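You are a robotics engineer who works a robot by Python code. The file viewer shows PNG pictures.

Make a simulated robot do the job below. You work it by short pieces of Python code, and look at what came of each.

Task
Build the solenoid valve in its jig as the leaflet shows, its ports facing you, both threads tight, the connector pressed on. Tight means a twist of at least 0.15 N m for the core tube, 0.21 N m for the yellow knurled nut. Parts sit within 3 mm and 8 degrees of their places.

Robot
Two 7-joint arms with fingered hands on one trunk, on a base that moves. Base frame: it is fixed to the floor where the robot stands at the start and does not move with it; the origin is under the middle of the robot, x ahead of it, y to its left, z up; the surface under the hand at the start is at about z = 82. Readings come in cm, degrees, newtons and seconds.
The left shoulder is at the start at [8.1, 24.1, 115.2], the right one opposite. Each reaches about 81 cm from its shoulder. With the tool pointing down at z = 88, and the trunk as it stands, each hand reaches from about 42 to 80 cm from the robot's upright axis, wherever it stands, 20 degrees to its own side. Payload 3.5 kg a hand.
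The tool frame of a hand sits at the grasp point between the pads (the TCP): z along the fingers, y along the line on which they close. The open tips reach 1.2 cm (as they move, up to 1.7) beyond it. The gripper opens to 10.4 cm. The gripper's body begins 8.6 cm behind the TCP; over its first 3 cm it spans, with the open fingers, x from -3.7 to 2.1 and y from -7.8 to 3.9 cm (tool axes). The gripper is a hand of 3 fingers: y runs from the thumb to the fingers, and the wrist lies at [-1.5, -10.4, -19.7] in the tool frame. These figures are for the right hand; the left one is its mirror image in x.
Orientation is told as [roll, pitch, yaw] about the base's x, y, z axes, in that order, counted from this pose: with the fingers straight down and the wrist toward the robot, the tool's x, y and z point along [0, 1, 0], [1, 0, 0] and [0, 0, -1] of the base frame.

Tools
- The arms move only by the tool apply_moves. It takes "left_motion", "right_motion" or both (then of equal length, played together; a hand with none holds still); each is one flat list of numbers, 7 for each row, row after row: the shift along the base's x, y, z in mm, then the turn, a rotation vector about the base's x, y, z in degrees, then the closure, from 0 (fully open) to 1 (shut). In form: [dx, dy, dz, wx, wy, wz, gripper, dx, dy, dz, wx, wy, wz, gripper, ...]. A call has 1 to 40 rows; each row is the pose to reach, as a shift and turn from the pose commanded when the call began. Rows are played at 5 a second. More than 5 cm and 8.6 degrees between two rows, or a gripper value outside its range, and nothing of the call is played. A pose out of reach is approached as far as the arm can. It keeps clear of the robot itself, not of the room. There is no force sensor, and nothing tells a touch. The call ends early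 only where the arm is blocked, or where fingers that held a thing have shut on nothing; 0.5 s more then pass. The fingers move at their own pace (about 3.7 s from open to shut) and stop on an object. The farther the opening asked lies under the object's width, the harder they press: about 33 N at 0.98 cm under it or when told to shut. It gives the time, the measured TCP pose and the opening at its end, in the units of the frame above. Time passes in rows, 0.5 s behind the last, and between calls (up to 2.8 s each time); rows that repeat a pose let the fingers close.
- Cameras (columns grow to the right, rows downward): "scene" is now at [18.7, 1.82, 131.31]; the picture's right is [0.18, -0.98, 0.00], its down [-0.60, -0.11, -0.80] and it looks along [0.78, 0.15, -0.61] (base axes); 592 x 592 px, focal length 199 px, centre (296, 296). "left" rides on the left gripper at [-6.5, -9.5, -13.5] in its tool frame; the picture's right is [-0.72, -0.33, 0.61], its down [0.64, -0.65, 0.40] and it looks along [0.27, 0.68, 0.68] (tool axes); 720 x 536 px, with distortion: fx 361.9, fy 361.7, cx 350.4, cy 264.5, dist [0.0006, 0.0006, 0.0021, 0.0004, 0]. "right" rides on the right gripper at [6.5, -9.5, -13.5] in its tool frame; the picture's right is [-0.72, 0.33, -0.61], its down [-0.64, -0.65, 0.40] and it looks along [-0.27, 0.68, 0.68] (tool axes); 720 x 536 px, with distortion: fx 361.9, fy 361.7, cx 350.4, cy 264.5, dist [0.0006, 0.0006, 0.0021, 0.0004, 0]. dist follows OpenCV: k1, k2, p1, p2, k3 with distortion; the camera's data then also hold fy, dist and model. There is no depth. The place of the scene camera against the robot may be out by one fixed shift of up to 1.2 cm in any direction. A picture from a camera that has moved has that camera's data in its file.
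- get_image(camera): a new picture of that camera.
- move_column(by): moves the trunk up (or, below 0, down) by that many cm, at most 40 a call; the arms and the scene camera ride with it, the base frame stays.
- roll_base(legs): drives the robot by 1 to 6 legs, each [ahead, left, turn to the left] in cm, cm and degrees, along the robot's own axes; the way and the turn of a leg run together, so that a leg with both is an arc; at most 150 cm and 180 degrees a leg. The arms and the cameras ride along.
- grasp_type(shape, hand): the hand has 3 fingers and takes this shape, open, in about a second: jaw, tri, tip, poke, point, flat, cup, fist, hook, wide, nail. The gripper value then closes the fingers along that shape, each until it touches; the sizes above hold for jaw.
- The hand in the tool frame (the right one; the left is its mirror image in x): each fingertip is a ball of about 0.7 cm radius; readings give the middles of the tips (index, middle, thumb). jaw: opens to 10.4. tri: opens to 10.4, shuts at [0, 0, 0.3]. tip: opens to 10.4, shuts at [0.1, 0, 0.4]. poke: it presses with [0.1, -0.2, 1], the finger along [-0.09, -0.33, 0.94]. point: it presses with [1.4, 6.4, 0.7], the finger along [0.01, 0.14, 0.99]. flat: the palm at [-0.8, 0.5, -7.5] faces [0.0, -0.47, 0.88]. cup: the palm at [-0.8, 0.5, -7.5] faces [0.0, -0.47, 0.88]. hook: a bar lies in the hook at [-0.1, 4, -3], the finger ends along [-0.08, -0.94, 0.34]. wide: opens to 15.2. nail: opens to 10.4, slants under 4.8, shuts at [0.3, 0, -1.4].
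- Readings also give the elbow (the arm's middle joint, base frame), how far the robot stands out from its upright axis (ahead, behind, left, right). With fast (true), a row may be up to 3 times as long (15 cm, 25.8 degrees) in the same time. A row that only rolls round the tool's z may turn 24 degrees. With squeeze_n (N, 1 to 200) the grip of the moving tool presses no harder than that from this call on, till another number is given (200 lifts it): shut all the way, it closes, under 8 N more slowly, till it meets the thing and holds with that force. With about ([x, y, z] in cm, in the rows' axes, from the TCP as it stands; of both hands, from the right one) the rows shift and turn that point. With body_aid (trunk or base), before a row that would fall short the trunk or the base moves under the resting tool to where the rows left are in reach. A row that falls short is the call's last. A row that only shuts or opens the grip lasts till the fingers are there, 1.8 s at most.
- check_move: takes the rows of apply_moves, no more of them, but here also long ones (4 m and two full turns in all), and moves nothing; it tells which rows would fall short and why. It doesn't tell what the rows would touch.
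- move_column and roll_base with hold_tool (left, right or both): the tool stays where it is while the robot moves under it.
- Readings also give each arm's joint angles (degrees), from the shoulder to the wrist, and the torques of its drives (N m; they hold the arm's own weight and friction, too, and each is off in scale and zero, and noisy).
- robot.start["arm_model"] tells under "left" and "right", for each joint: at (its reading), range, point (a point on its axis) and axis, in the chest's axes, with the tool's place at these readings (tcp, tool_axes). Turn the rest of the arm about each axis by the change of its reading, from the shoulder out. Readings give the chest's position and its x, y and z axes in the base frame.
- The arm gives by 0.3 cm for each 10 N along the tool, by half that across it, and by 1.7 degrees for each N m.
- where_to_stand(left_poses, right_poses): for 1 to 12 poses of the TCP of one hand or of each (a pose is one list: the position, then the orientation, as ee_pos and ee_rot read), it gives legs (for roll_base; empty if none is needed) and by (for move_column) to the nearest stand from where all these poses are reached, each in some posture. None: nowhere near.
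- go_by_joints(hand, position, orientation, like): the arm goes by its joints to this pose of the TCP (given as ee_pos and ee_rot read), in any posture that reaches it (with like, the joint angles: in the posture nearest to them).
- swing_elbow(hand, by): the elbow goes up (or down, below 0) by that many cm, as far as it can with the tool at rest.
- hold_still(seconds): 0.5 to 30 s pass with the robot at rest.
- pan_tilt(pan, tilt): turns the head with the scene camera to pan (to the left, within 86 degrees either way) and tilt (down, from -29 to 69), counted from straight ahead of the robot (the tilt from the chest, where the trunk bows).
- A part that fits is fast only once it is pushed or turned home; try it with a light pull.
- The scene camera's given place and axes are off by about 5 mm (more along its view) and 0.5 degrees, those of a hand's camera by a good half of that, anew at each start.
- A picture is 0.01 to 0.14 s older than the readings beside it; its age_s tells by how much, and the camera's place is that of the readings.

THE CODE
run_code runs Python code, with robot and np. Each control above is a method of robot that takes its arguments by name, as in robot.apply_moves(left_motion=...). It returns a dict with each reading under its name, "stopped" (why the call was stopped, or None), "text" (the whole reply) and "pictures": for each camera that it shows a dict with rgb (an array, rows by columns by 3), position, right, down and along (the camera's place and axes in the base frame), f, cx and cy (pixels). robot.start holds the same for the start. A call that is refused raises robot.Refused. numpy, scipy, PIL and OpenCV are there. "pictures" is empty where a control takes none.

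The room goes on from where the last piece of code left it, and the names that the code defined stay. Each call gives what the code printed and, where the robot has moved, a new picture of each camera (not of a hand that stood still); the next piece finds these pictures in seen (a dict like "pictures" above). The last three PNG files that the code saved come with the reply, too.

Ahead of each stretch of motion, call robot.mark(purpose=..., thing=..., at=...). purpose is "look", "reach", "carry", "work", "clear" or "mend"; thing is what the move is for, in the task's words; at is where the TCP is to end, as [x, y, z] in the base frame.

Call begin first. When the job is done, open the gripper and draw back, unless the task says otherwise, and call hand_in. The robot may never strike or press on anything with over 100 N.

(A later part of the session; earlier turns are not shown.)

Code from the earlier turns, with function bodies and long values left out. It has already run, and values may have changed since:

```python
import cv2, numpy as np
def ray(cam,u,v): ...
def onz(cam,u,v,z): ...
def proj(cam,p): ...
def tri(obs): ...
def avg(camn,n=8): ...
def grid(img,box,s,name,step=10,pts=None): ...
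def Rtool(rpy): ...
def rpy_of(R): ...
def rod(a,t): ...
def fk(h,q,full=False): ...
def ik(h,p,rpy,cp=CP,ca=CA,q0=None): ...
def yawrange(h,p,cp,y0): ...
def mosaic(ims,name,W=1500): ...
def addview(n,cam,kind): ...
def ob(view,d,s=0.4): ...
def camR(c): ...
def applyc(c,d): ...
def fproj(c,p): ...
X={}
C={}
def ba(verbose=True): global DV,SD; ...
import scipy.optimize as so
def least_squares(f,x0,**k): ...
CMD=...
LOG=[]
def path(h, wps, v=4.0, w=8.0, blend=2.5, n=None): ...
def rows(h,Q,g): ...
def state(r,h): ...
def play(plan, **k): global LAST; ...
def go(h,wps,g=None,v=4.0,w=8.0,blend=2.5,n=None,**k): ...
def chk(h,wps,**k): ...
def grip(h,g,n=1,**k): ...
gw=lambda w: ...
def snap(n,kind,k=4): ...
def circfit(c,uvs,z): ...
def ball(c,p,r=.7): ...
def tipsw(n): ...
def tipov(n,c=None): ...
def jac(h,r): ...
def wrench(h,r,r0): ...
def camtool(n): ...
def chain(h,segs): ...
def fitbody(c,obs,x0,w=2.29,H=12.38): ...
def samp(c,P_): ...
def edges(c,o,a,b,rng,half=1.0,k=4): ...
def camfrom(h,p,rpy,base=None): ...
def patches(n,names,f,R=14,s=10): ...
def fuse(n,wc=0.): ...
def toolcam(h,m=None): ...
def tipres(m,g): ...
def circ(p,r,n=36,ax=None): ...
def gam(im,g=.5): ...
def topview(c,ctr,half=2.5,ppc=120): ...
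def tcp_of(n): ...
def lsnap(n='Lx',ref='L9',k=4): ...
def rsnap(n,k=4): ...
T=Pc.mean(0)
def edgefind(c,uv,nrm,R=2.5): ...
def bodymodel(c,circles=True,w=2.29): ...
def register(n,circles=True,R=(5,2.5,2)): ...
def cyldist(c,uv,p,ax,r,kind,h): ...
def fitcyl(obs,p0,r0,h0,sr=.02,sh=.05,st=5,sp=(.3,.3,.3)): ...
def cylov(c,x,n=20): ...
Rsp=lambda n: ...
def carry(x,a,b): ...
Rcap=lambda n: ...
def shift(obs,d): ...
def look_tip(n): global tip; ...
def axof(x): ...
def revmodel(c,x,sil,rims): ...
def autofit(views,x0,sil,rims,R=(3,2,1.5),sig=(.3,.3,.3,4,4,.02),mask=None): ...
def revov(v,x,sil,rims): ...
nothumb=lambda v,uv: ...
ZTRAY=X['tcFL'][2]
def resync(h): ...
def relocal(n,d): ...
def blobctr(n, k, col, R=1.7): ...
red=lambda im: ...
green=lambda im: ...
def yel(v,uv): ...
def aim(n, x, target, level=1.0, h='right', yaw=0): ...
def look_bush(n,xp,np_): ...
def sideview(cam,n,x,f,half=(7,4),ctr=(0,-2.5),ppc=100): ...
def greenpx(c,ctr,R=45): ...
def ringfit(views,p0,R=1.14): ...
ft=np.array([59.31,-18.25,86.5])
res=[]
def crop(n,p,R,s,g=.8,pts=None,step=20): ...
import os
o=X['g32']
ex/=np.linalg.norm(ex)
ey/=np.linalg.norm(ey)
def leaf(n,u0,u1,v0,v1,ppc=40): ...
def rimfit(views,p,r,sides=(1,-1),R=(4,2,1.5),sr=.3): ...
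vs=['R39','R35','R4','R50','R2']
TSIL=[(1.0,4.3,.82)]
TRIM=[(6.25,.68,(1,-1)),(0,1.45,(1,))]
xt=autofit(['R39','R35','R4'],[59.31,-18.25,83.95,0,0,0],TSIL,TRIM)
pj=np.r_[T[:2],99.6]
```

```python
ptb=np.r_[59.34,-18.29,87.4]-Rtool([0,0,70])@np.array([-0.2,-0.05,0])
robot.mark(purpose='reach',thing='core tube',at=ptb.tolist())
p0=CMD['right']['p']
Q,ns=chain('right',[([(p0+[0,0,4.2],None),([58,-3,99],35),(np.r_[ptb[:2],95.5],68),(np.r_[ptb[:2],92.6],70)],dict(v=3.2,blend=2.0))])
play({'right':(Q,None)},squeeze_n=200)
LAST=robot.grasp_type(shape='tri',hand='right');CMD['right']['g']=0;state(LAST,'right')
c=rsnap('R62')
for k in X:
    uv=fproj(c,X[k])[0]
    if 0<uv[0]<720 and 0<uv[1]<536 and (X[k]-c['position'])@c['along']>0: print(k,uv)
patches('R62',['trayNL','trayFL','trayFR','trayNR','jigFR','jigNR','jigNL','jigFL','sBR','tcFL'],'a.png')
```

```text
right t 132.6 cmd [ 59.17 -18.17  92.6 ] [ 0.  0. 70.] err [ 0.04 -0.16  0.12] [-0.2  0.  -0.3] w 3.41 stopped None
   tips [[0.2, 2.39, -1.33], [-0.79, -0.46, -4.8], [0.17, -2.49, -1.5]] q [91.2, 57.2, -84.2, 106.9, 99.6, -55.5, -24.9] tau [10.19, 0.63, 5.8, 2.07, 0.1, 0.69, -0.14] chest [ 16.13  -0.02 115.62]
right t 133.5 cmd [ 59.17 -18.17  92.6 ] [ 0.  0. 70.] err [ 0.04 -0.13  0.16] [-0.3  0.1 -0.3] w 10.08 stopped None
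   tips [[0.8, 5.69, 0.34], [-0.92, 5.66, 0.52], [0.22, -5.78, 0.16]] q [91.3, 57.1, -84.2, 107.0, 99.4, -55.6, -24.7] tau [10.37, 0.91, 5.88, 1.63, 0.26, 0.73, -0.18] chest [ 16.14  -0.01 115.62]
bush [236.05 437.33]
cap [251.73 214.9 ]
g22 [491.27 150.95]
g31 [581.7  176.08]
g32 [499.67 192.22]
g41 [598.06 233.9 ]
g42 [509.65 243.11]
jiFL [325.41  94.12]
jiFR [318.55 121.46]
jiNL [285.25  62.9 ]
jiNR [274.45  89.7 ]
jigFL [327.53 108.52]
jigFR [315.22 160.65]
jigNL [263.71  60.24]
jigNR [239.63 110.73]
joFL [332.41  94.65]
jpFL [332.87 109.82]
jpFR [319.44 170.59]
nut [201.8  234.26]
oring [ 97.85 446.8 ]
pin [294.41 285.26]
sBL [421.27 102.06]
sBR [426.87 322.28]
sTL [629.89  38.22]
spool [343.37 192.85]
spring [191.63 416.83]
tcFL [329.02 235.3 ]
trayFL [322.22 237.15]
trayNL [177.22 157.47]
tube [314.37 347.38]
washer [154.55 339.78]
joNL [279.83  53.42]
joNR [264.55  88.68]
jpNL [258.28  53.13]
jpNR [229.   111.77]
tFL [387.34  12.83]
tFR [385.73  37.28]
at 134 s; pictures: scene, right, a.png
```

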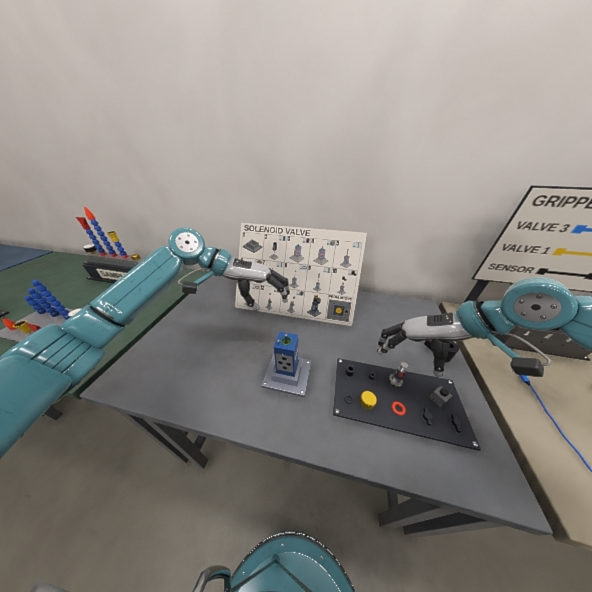

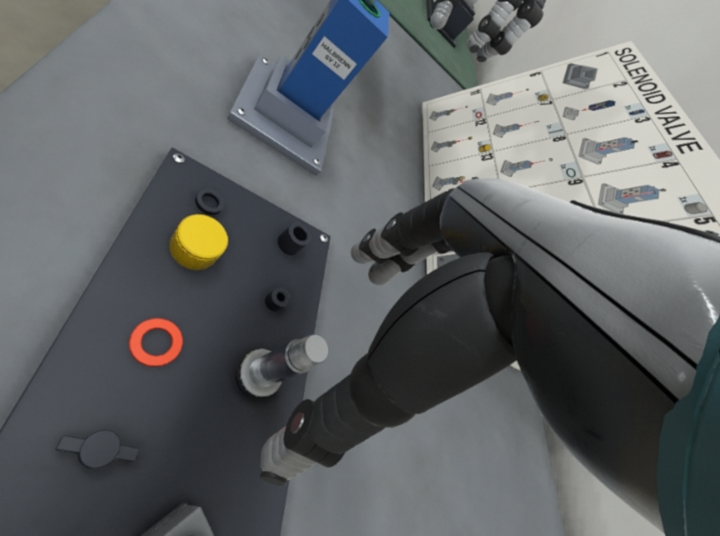

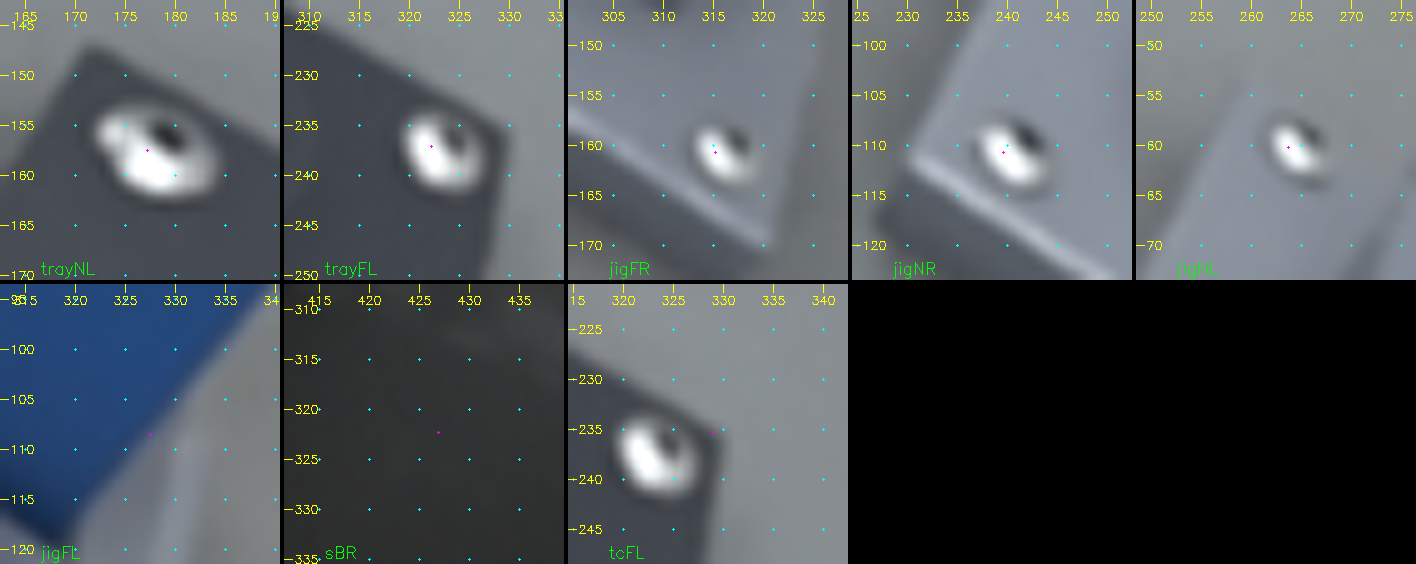

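```python
relocal('R62',{'trayNL':(178.3,157.3),'trayFL':(323.3,237.5),'jigFR':(316.4,160.7),'jigNR':(240.6,110.7),'jigNL':(264.9,60.4),'tcFL':(330.1,235.6),'washer':blobctr('R62','washer',red)})
cl=lsnap();register('Lx',circles=False)
x1=rimfit(['R62','R4','R2'],[59.31,-18.28,90.22],.68,R=(2,1.5))
x2=rimfit(['R62','R4','R2'],[59.31,-18.28,83.95],1.42,R=(2,1.5))
TSIL=[(1.2,4.3,.88)];TRIM=[(6.25,.69,(1,-1)),(0,1.43,(1,))]
xt=autofit(['R62','R4'],[59.31,-18.28,83.95,0,0,0],TSIL,TRIM,R=(2,1.5));print(xt)
p_,R_=tcp_of('R62');print('tube in tool',R_.T@(xt[:3]+[0,0,3]-p_))
mosaic([crop(n,ft,R,s,step=50,pts=np.vstack([revov(n,xt,TSIL,TRIM),fproj(C[n],circ(xt[:3]+[0,0,4.75],.88))])) for n,R,s in (('R62',60,6),('R4',90,4))]+[crop('Lx',ft,40,9),crop('Lx',T,50,7)],'a.png',W=1520)
```

```text
relocal [-0.1  -0.04  0.03 -0.02 -0.02  0.01] [ 0.21  0.49  0.13 -0.06 -0.1   0.14  0.14  0.22 -0.22 -0.07  0.11 -0.02
 -0.53 -0.63]
Lx reg [ 0.06 -0.08  0.04 -0.23  0.01  0.08] n 117 inl 113 med 0.09
[59.292, -18.282, 90.237] r 0.722 med 0.14
[59.283, -18.278, 83.893] r 1.511 med 0.19
base-T [2.114, -27.146, -11.508] lean [0.62 0.15] dr 0.052 n {'R62': 83, 'R4': 95} inl 141 med 0.25
[ 59.22 -18.31  83.97   0.62   0.15   0.05]
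tube in tool [-0.07 -0.02  5.66]
at 134 s; pictures: a.png
```

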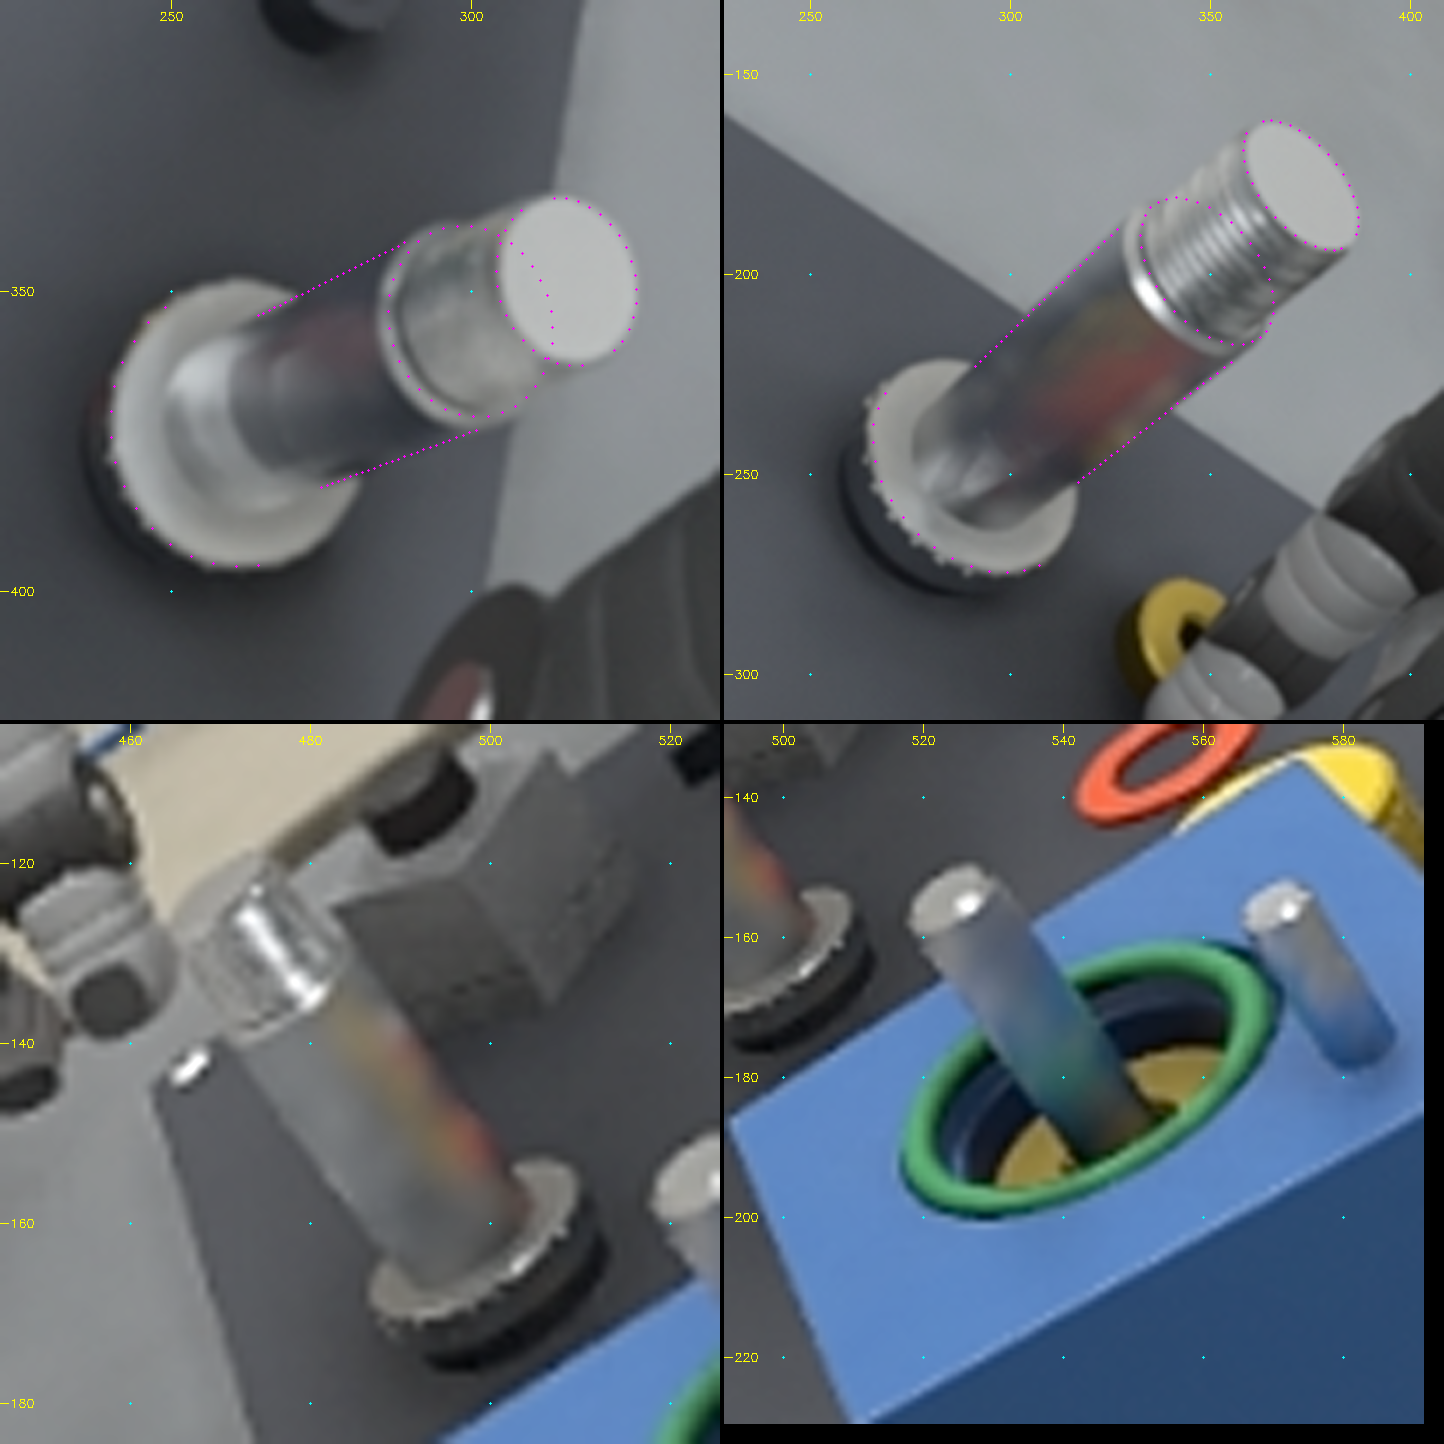

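```python
TUBE0=np.array([59.29,-18.28,83.89])
tgt=np.r_[TUBE0[:2],87.5]-R_@np.array([-0.02,-0.08,0]);p=CMD['right']['p']+(tgt-p_)*[.7,.7,1]+[0,0,0.03];print(p)
go('right',[(p,None)],g=gw(3.2),n=11)
c=rsnap('R63')
TSIL=[(1.2,2.4,.9)];TRIM=[(6.35,.725,(1,-1)),(0,1.51,(1,))]
xt=autofit(['R63'],np.r_[TUBE0,0,0,0],TSIL,TRIM,R=(3,2,1.5),sig=(.2,.2,.06,.01,.01,.001))
p_,R_=tcp_of('R63');print('tube in tool',R_.T@(xt[:3]+[0,0,3.3]-p_))
mosaic([crop('R63',ft,110,5,step=50,pts=np.vstack([revov('R63',xt,TSIL,TRIM),tipov('R63')]))],'a.png',W=1520)
```

```text
[ 59.28 -18.14  87.49]
right t 136.2 cmd [ 59.28 -18.14  87.49] [ 0.  0. 70.] err [-0.01  0.18  0.06] [-0.3  0.1 -0.3] w 3.2 stopped None
   tips [[0.82, 2.27, 0.41], [-0.91, 2.32, 0.35], [-0.05, -2.37, 0.36]] q [86.5, 55.9, -87.6, 105.0, 96.2, -49.4, -27.0] tau [9.91, 1.18, 5.64, 1.83, 0.25, 0.62, -0.21] chest [ 16.13  -0.01 115.62]
base-T [2.273, -27.101, -11.572] lean [ 0. -0.] dr -0.000 n {'R63': 50} inl 39 med 0.18
tube in tool [-0.13 -0.21  0.28]
at 136 s; pictures: scene, right, a.png
```

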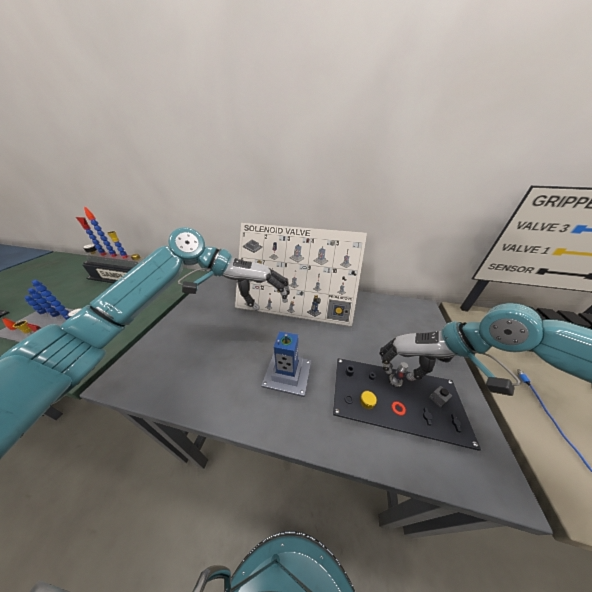

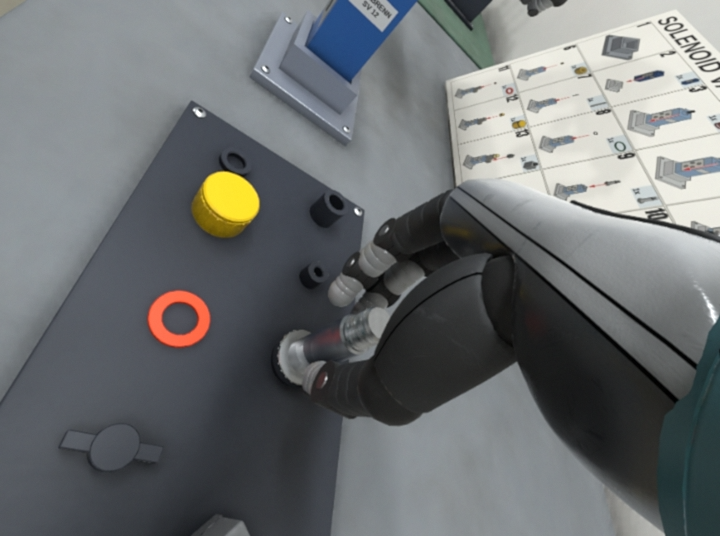

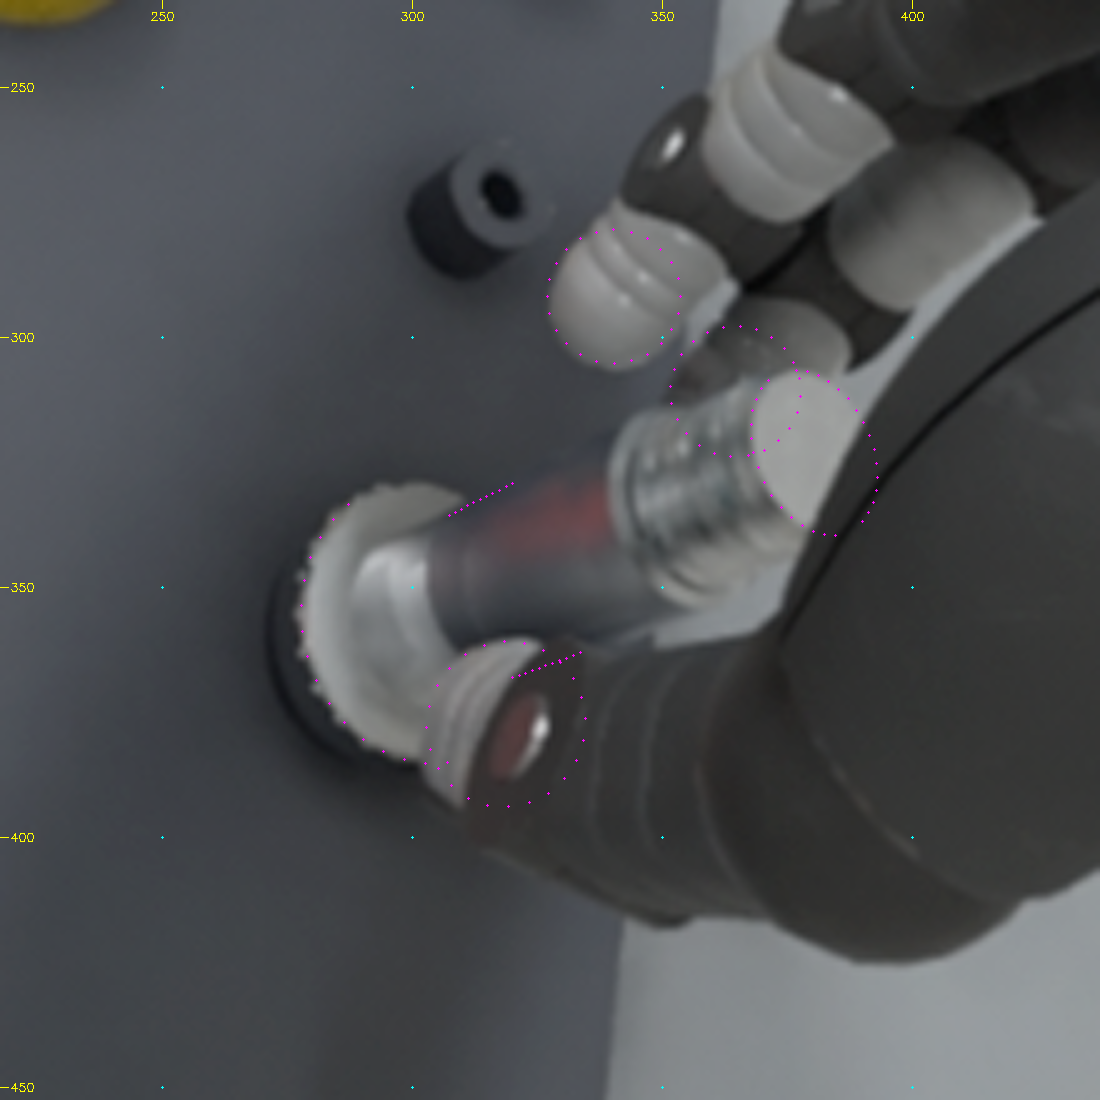

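```python
p=CMD['right']['p']+R_@np.array([-0.06,-0.2,0])
play({'right':(np.tile(np.r_[p,0,0,70],(3,1)),[gw(3.0),gw(2.6),1.0])})
rT0=LAST
c=rsnap('R64');cl=lsnap();register('Lx',circles=False)
TSILL=[(1.2,2.4,.9)]
xt=autofit(['R64'],np.r_[TUBE0,0,0,0],TSIL,TRIM,R=(3,2,1.5),sig=(.1,.1,.06,2,2,.001))
p_,R_=tcp_of('R64');print('tube in tool',R_.T@(xt[:3]+axof(xt)*3.3-p_))
mosaic([crop('R64',ft,80,5,step=50,pts=np.vstack([revov('R64',xt,TSIL,TRIM),tipov('R64')])),crop('Lx',ft,45,7)],'a.png',W=1520)
```

```text
right t 137.6 cmd [ 59.27 -18.35  87.49] [ 0.  0. 70.] err [-0.06  0.06 -0.02] [-0.3  0.  -0.3] w 1.78 stopped None
   tips [[0.99, 1.48, 0.31], [-0.97, 1.43, 0.18], [0.18, -0.86, 0.04]] q [86.4, 56.2, -87.4, 104.9, 96.5, -49.5, -27.5] tau [10.33, 1.97, 5.51, 2.51, 0.29, 0.55, -0.17] chest [ 16.14  -0.01 115.62]
Lx reg [ 0.05 -0.07  0.04 -0.21  0.01  0.09] n 117 inl 113 med 0.10
base-T [2.638, -26.764, -12.213] lean [ 0.02 -0.72] dr -0.000 n {'R64': 46} inl 24 med 0.47
tube in tool [-0.32  0.46  0.89]
at 138 s; pictures: scene, right, a.png
```

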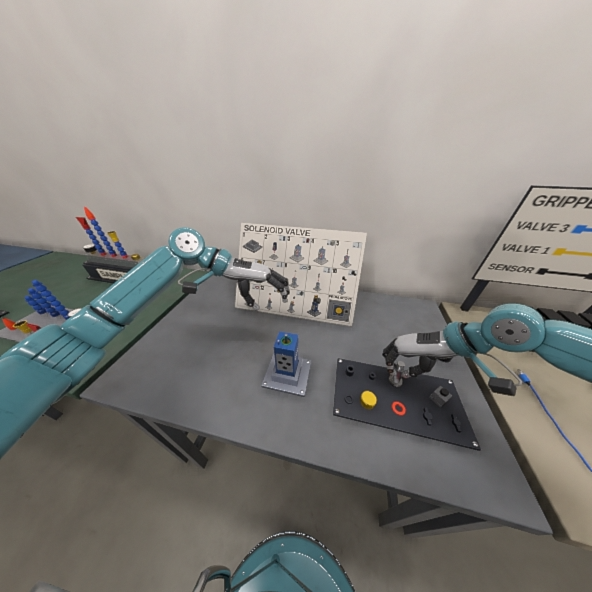

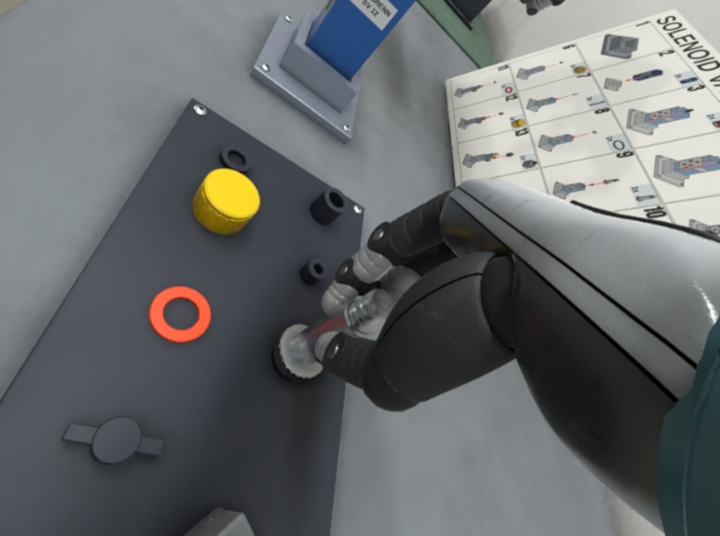

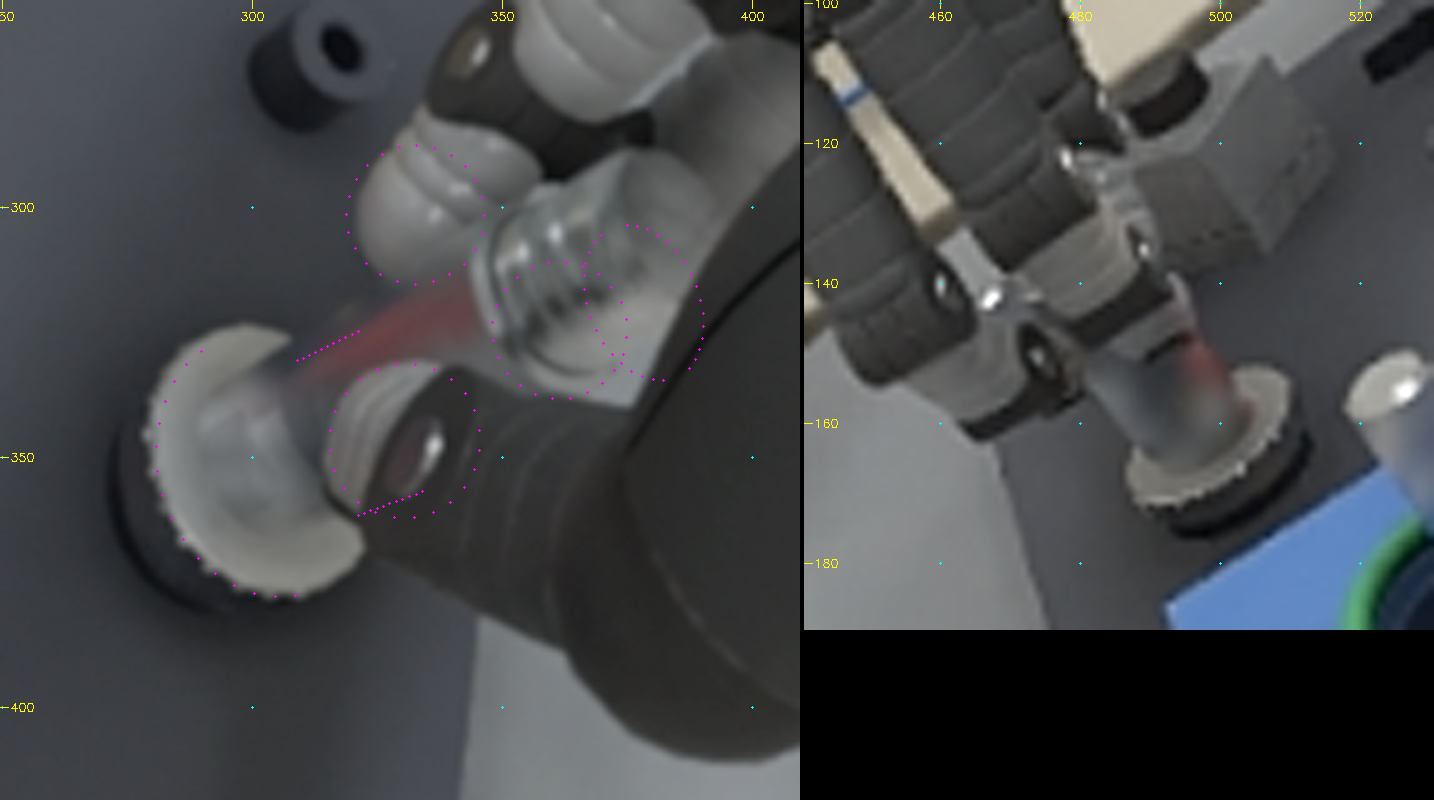

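```python
TSIL=[(1.5,2.0,.9)];TRIM=[(4.65,.9,(1,)),(0,1.51,(1,-1))]
d=R_[:,1]
xt=autofit(['R64'],np.r_[TUBE0+d*.2+[0.05,0,0.1],6*d[0],6*d[1],0],TSIL,TRIM,R=(3,2,1.5),sig=(.2,.2,.1,3,3,.001))
print('tube in tool',R_.T@(xt[:3]+axof(xt)*3.3-p_),R_.T@axof(xt),xt)
mosaic([crop('R64',ft,75,8,step=50,pts=np.vstack([revov('R64',xt,TSIL,TRIM+[(6.35,.725,(1,-1))])]))],'a.png',W=1520)
print(wrench('right',LAST,LOG[-2][3]))
```

```text
base-T [2.122, -27.063, -11.431] lean [4.03 4.81] dr 0.000 n {'R64': 39} inl 33 med 0.27
tube in tool [-0.05  0.37  0.13] [-0.04  0.1  -0.99] [ 59.23 -18.23  84.05   4.03   4.81   0.  ]
('hand exerts', array([-4.87, -1.35,  1.72,  0.05, -0.84, -0.48]), 'force only', array([-1.11, -0.77,  1.51]))
at 138 s; pictures: a.png
```

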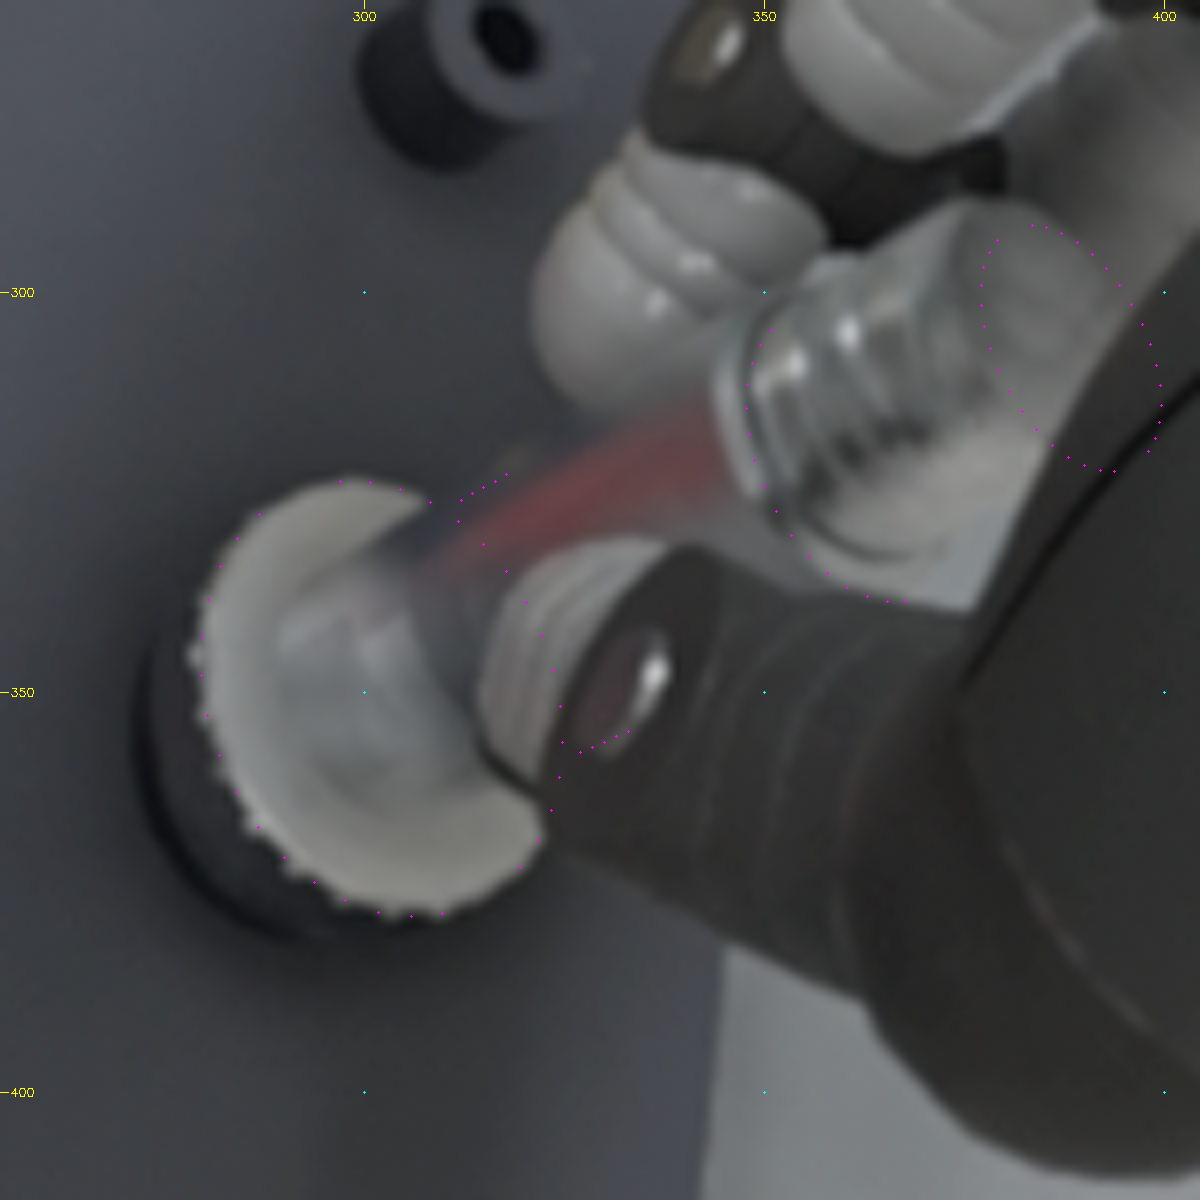

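```python
for v,b in (('R62',TUBE0),('R4',TUBE0)):
    for r_ in (.9,):
        out=[]
        for h in np.arange(4.4,4.85,.05):
            c=C[v];Pp,Tg=revmodel(c,np.r_[b,0,0,0],[],[(h,r_,(1,))]);uv=fproj(c,Pp);t=fproj(c,Pp+.01*Tg)-uv;t/=np.linalg.norm(t,axis=1)[:,None];nr=t[:,::-1]*[1,-1]
            s,g,A,B_=edgefind(c,uv,nr,1.5);out.append((round(h,2),round(float(np.median(s[g>4])),2) if (g>4).any() else None,int((g>4).sum())))
        print(v,out)
pj=np.r_[T[:2],99.8]
for y in (135,145): chk('right',[([59.3,-18.3,100],[0,-3,85]),(pj+[0,0,3.5],[0,-7,y]),(pj,None),(pj,[0,-7,-50])],v=15,w=12)
print(LAST['left_ee_pos'],LAST['left_elbow'] if 'left_elbow' in LAST else list(LAST))
```

```text
R62 [(4.4, 0.9, 15), (4.45, 0.55, 16), (4.5, 0.1, 16), (4.55, -0.25, 16), (4.6, -0.7, 16), (4.65, -1.0, 16), (4.7, -1.3, 12), (4.75, -0.25, 6), (4.8, 0.3, 9)]
R4 [(4.4, 0.9, 1), (4.45, 1.05, 4), (4.5, 1.05, 14), (4.55, 0.2, 15), (4.6, -0.7, 15), (4.65, -0.8, 7), (4.7, 1.0, 9), (4.75, 0.55, 12), (4.8, -0.1, 15)]
every row is in reach
right fingertips at the last pose, as now bent (base frame): [[58.8, 8.3, 99.8], [57.2, 7.1, 99.8], [56.6, 9.7, 99.8]]
every row is in reach
right fingertips at the last pose, as now bent (base frame): [[58.8, 8.3, 99.8], [57.2, 7.1, 99.8], [56.6, 9.7, 99.8]]
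[66.97, 15.2, 97.63] [39.82, 41.6, 103.74]
at 138 s; pictures: scene
```

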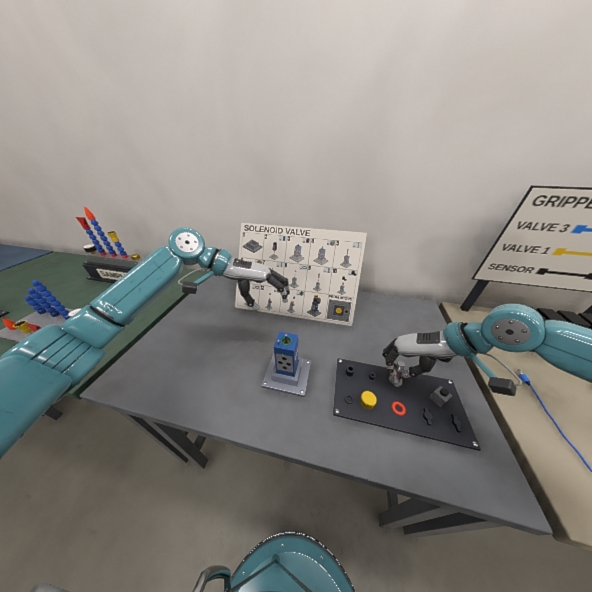

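```python
TRIM=[(4.54,.9,(1,)),(0,1.51,(1,-1))]
xt=autofit(['R64'],xt+[0,0,0,-1,1,0],TSIL,TRIM,R=(3,2,1.5),sig=(.2,.2,.1,3,3,.001))
ft_tool=R_.T@(xt[:3]-p_);print(ft_tool,R_.T@axof(xt))
o=[0,-6.5,140];pg=T+[0,0,3.9]-Rtool(o)@ft_tool;print(pg)
robot.mark(purpose='carry',thing='core tube',at=(pg-[0,0,2.8]).tolist())
p0=CMD['right']['p']
Q,ns=chain('right',[([(p0+[0,0,1.2],None)],dict(n=2)),([(p0+[0,0.5,8],[0,-1.5,76]),([58,-4,104.3],[0,-5,112]),(pg+[0,0,1.2],[0,-6.5,137]),(pg,o)],dict(v=3.5,w=7.5,blend=3))])
play({'right':(Q,None)})
c=rsnap('R65');register('R65',circles=False);cl=lsnap();register('Lx',circles=False)
x0=carry(xt,'R64','R65');print(x0[:3]-T,x0[3:])
mosaic([crop('R65',T+[0,0,5],90,4,step=50,pts=revov('R65',x0,TSIL,TRIM)),crop('Lx',T+[0,0,4],95,4,pts=revov('Lx',x0,TSIL,TRIM),step=50)],'a.png',W=1520)
```

```text
base-T [2.074, -27.102, -11.347] lean [4.75 5.53] dr 0.000 n {'R64': 42} inl 31 med 0.26
[ 0.11 -0.02  3.32] [-0.05  0.12 -0.99]
[ 57.45   8.69 102.68]
right t 141.0 cmd [ 57.45   8.69 102.68] [  0.   -6.5 140. ] err [-0.02  0.01  0.08] [-0.1  0.3 -0.1] w 1.48 stopped None
   tips [[1.0, 1.42, 0.3], [-0.84, 1.27, 0.31], [0.18, -0.91, 0.13]] q [103.5, -8.3, -81.2, 40.0, 129.6, -97.0, -85.8] tau [14.08, 1.38, 4.0, 1.57, 0.7, 0.22, -0.08] chest [ 16.17  -0.02 115.59]
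R65 reg [-0.06 -0.03 -0.04 -0.03 -0.02 -0.01] n 118 inl 115 med 0.18
Lx reg [ 0.07 -0.12  0.11 -0.31  0.03  0.18] n 117 inl 113 med 0.19
[ 0.   -0.06  3.88] [1.26 2.47 0.  ]
at 141 s; pictures: scene, right, a.png
```

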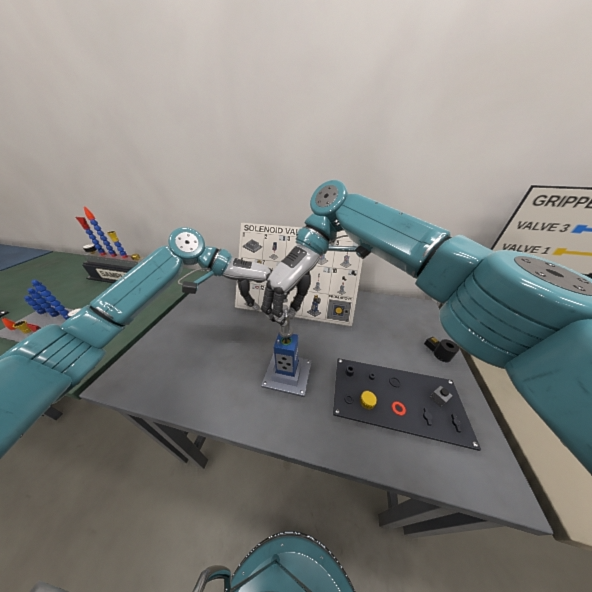

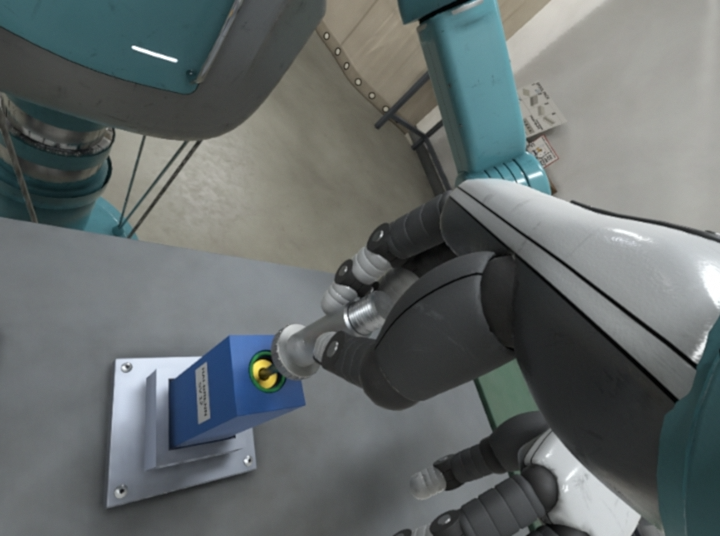

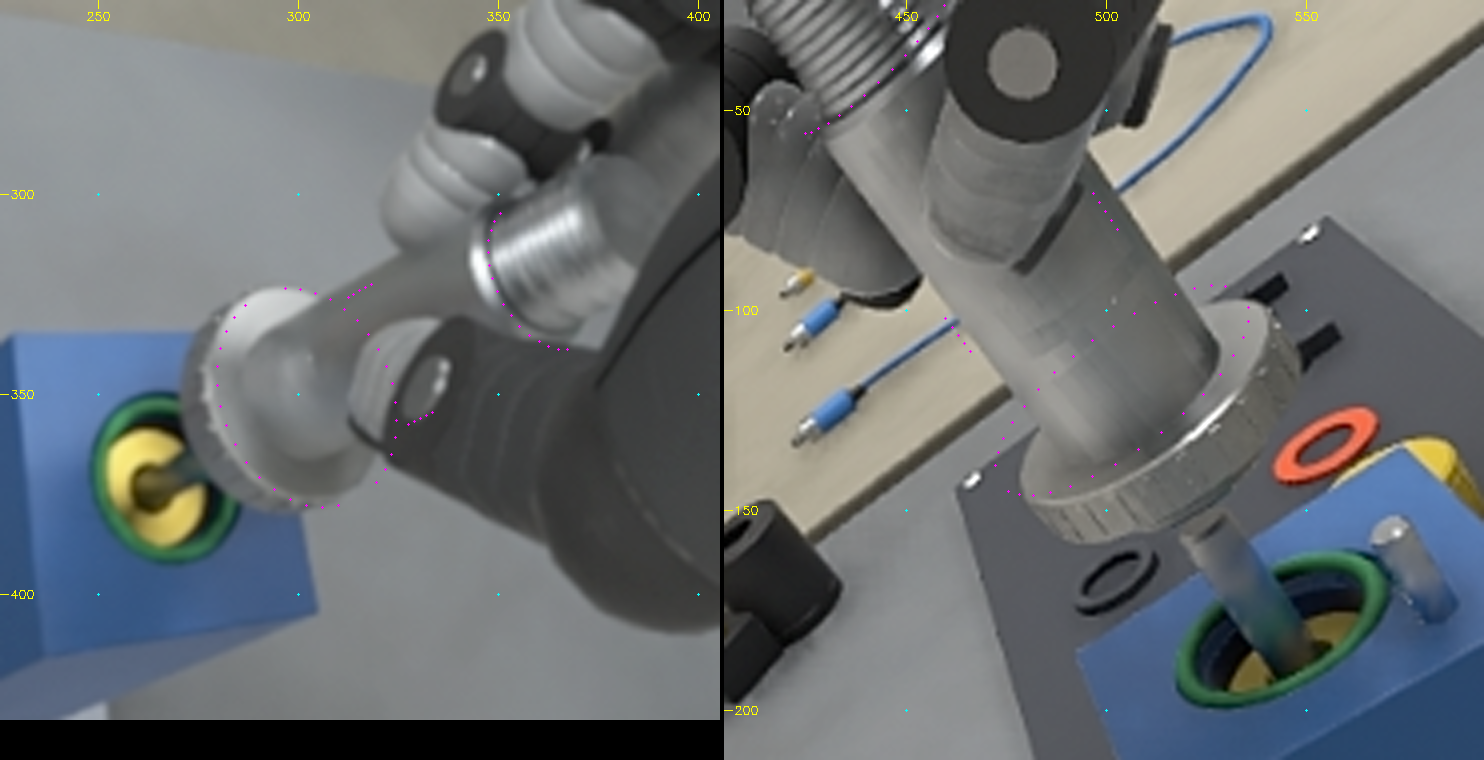

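```python
TSIL=[(0.9,4.3,.9)];TRIM=[(4.54,.9,(1,)),(0,1.51,(1,-1)),(-.68,1.51,(1,))]
def polymask(polys):
    def m(v,uv):
        ok=np.ones(len(uv),bool)
        for P in polys.get(v[0],[]):
            P=np.array(P,np.float32);ok&=np.array([cv2.pointPolygonTest(P,(float(a),float(b)),False)<0 for a,b in uv])
        return ok
    return m
RTH=[(310,355),(314,337),(323,329),(342,328),(352,338),(378,337),(385,315),(450,300),(400,420),(335,375),(313,362)]
mk=polymask({'R':[RTH,[(309,329),(325,325),(320,350),(310,345)]],'L':[[(452,85),(460,20),(520,20),(518,58),(498,60),(496,75),(480,94)],[(478,128),(515,92),(524,100),(484,135)]]})
xt=autofit(['R65','Lx'],x0+[-.12,0,-.22,0,0,0],TSIL,TRIM,R=(3,2,1.5,1.5),sig=(.3,.3,.3,4,4,.001),mask=mk)
mosaic([crop('R65',T+[0,0,6],65,6,step=50,pts=revov('R65',xt,TSIL,TRIM+[(6.35,.725,(1,-1))])),crop('Lx',T+[0,0,5.5],85,6,pts=revov('Lx',xt,TSIL,TRIM+[(-1.22,.9,(1,))]),step=50)],'a.png',W=1820)
```

```text
base-T [-0.128, -0.016, 3.676] lean [1.15 1.85] dr 0.043 n {'R65': 71, 'Lx': 82} inl 110 med 0.21
at 141 s; pictures: a.png
```

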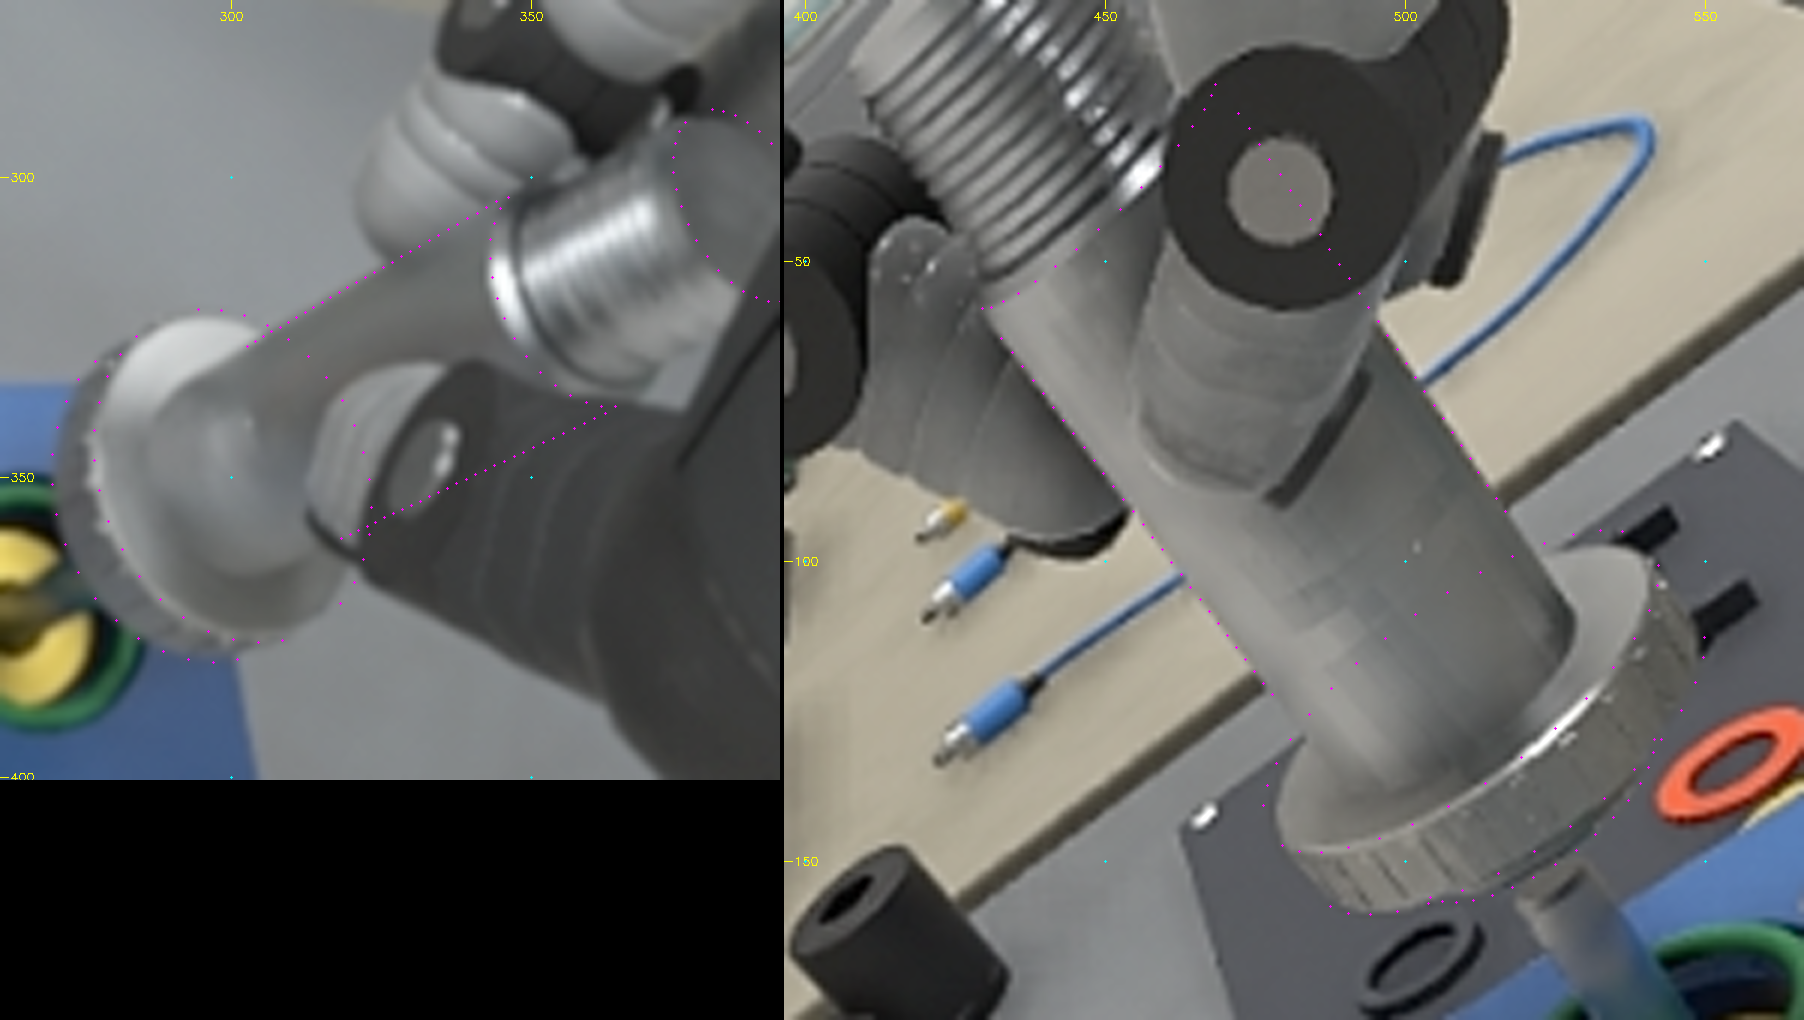

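```python
TSIL=[(0.9,4.3,.935)];TRIM=[(4.54,.935,(1,)),(0,1.48,(1,-1)),(-.68,1.49,(1,))]
xt=autofit(['R65','Lx'],np.r_[xt[:5],0],TSIL,TRIM,R=(2,1.5,1.2),sig=(.3,.3,.3,4,4,.001),mask=mk)
xp=autofit(['R61','Lx'],np.r_[T+[0,0,-.56],1,0,0],[(.9,2.2,.27)],[(2.42,.27,(1,))],R=(2,1.5),sig=(.1,.1,.02,3,3,.03))
print('pin top',xp[:3]+axof(xp)*2.42-T)
print('tube bottom',xt[:3]-axof(xt)*1.22-T)
mosaic([crop('R65',T+[0,0,6],65,6,step=50,pts=revov('R65',xt,TSIL,TRIM+[(6.35,.725,(1,-1))])),crop('Lx',T+[0,0,3.5],85,6,pts=np.vstack([revov('Lx',xt,TSIL,TRIM+[(-1.22,.9,(1,))]),revov('Lx',xp,[(.9,2.2,.27)],[(2.42,.27,(1,))])]),step=50)],'a.png',W=1820)
```

```text
base-T [-0.125, -0.026, 3.663] lean [1.06 2.09] dr 0.009 n {'R65': 70, 'Lx': 79} inl 126 med 0.15
base-T [-0.002, 0.059, -0.502] lean [ 1.32 -1.49] dr 0.040 n {'R61': 31, 'Lx': 35} inl 50 med 0.17
pin top [ 0.05 -0.    1.92]
tube bottom [-0.15 -0.07  2.44]
at 141 s; pictures: a.png
```

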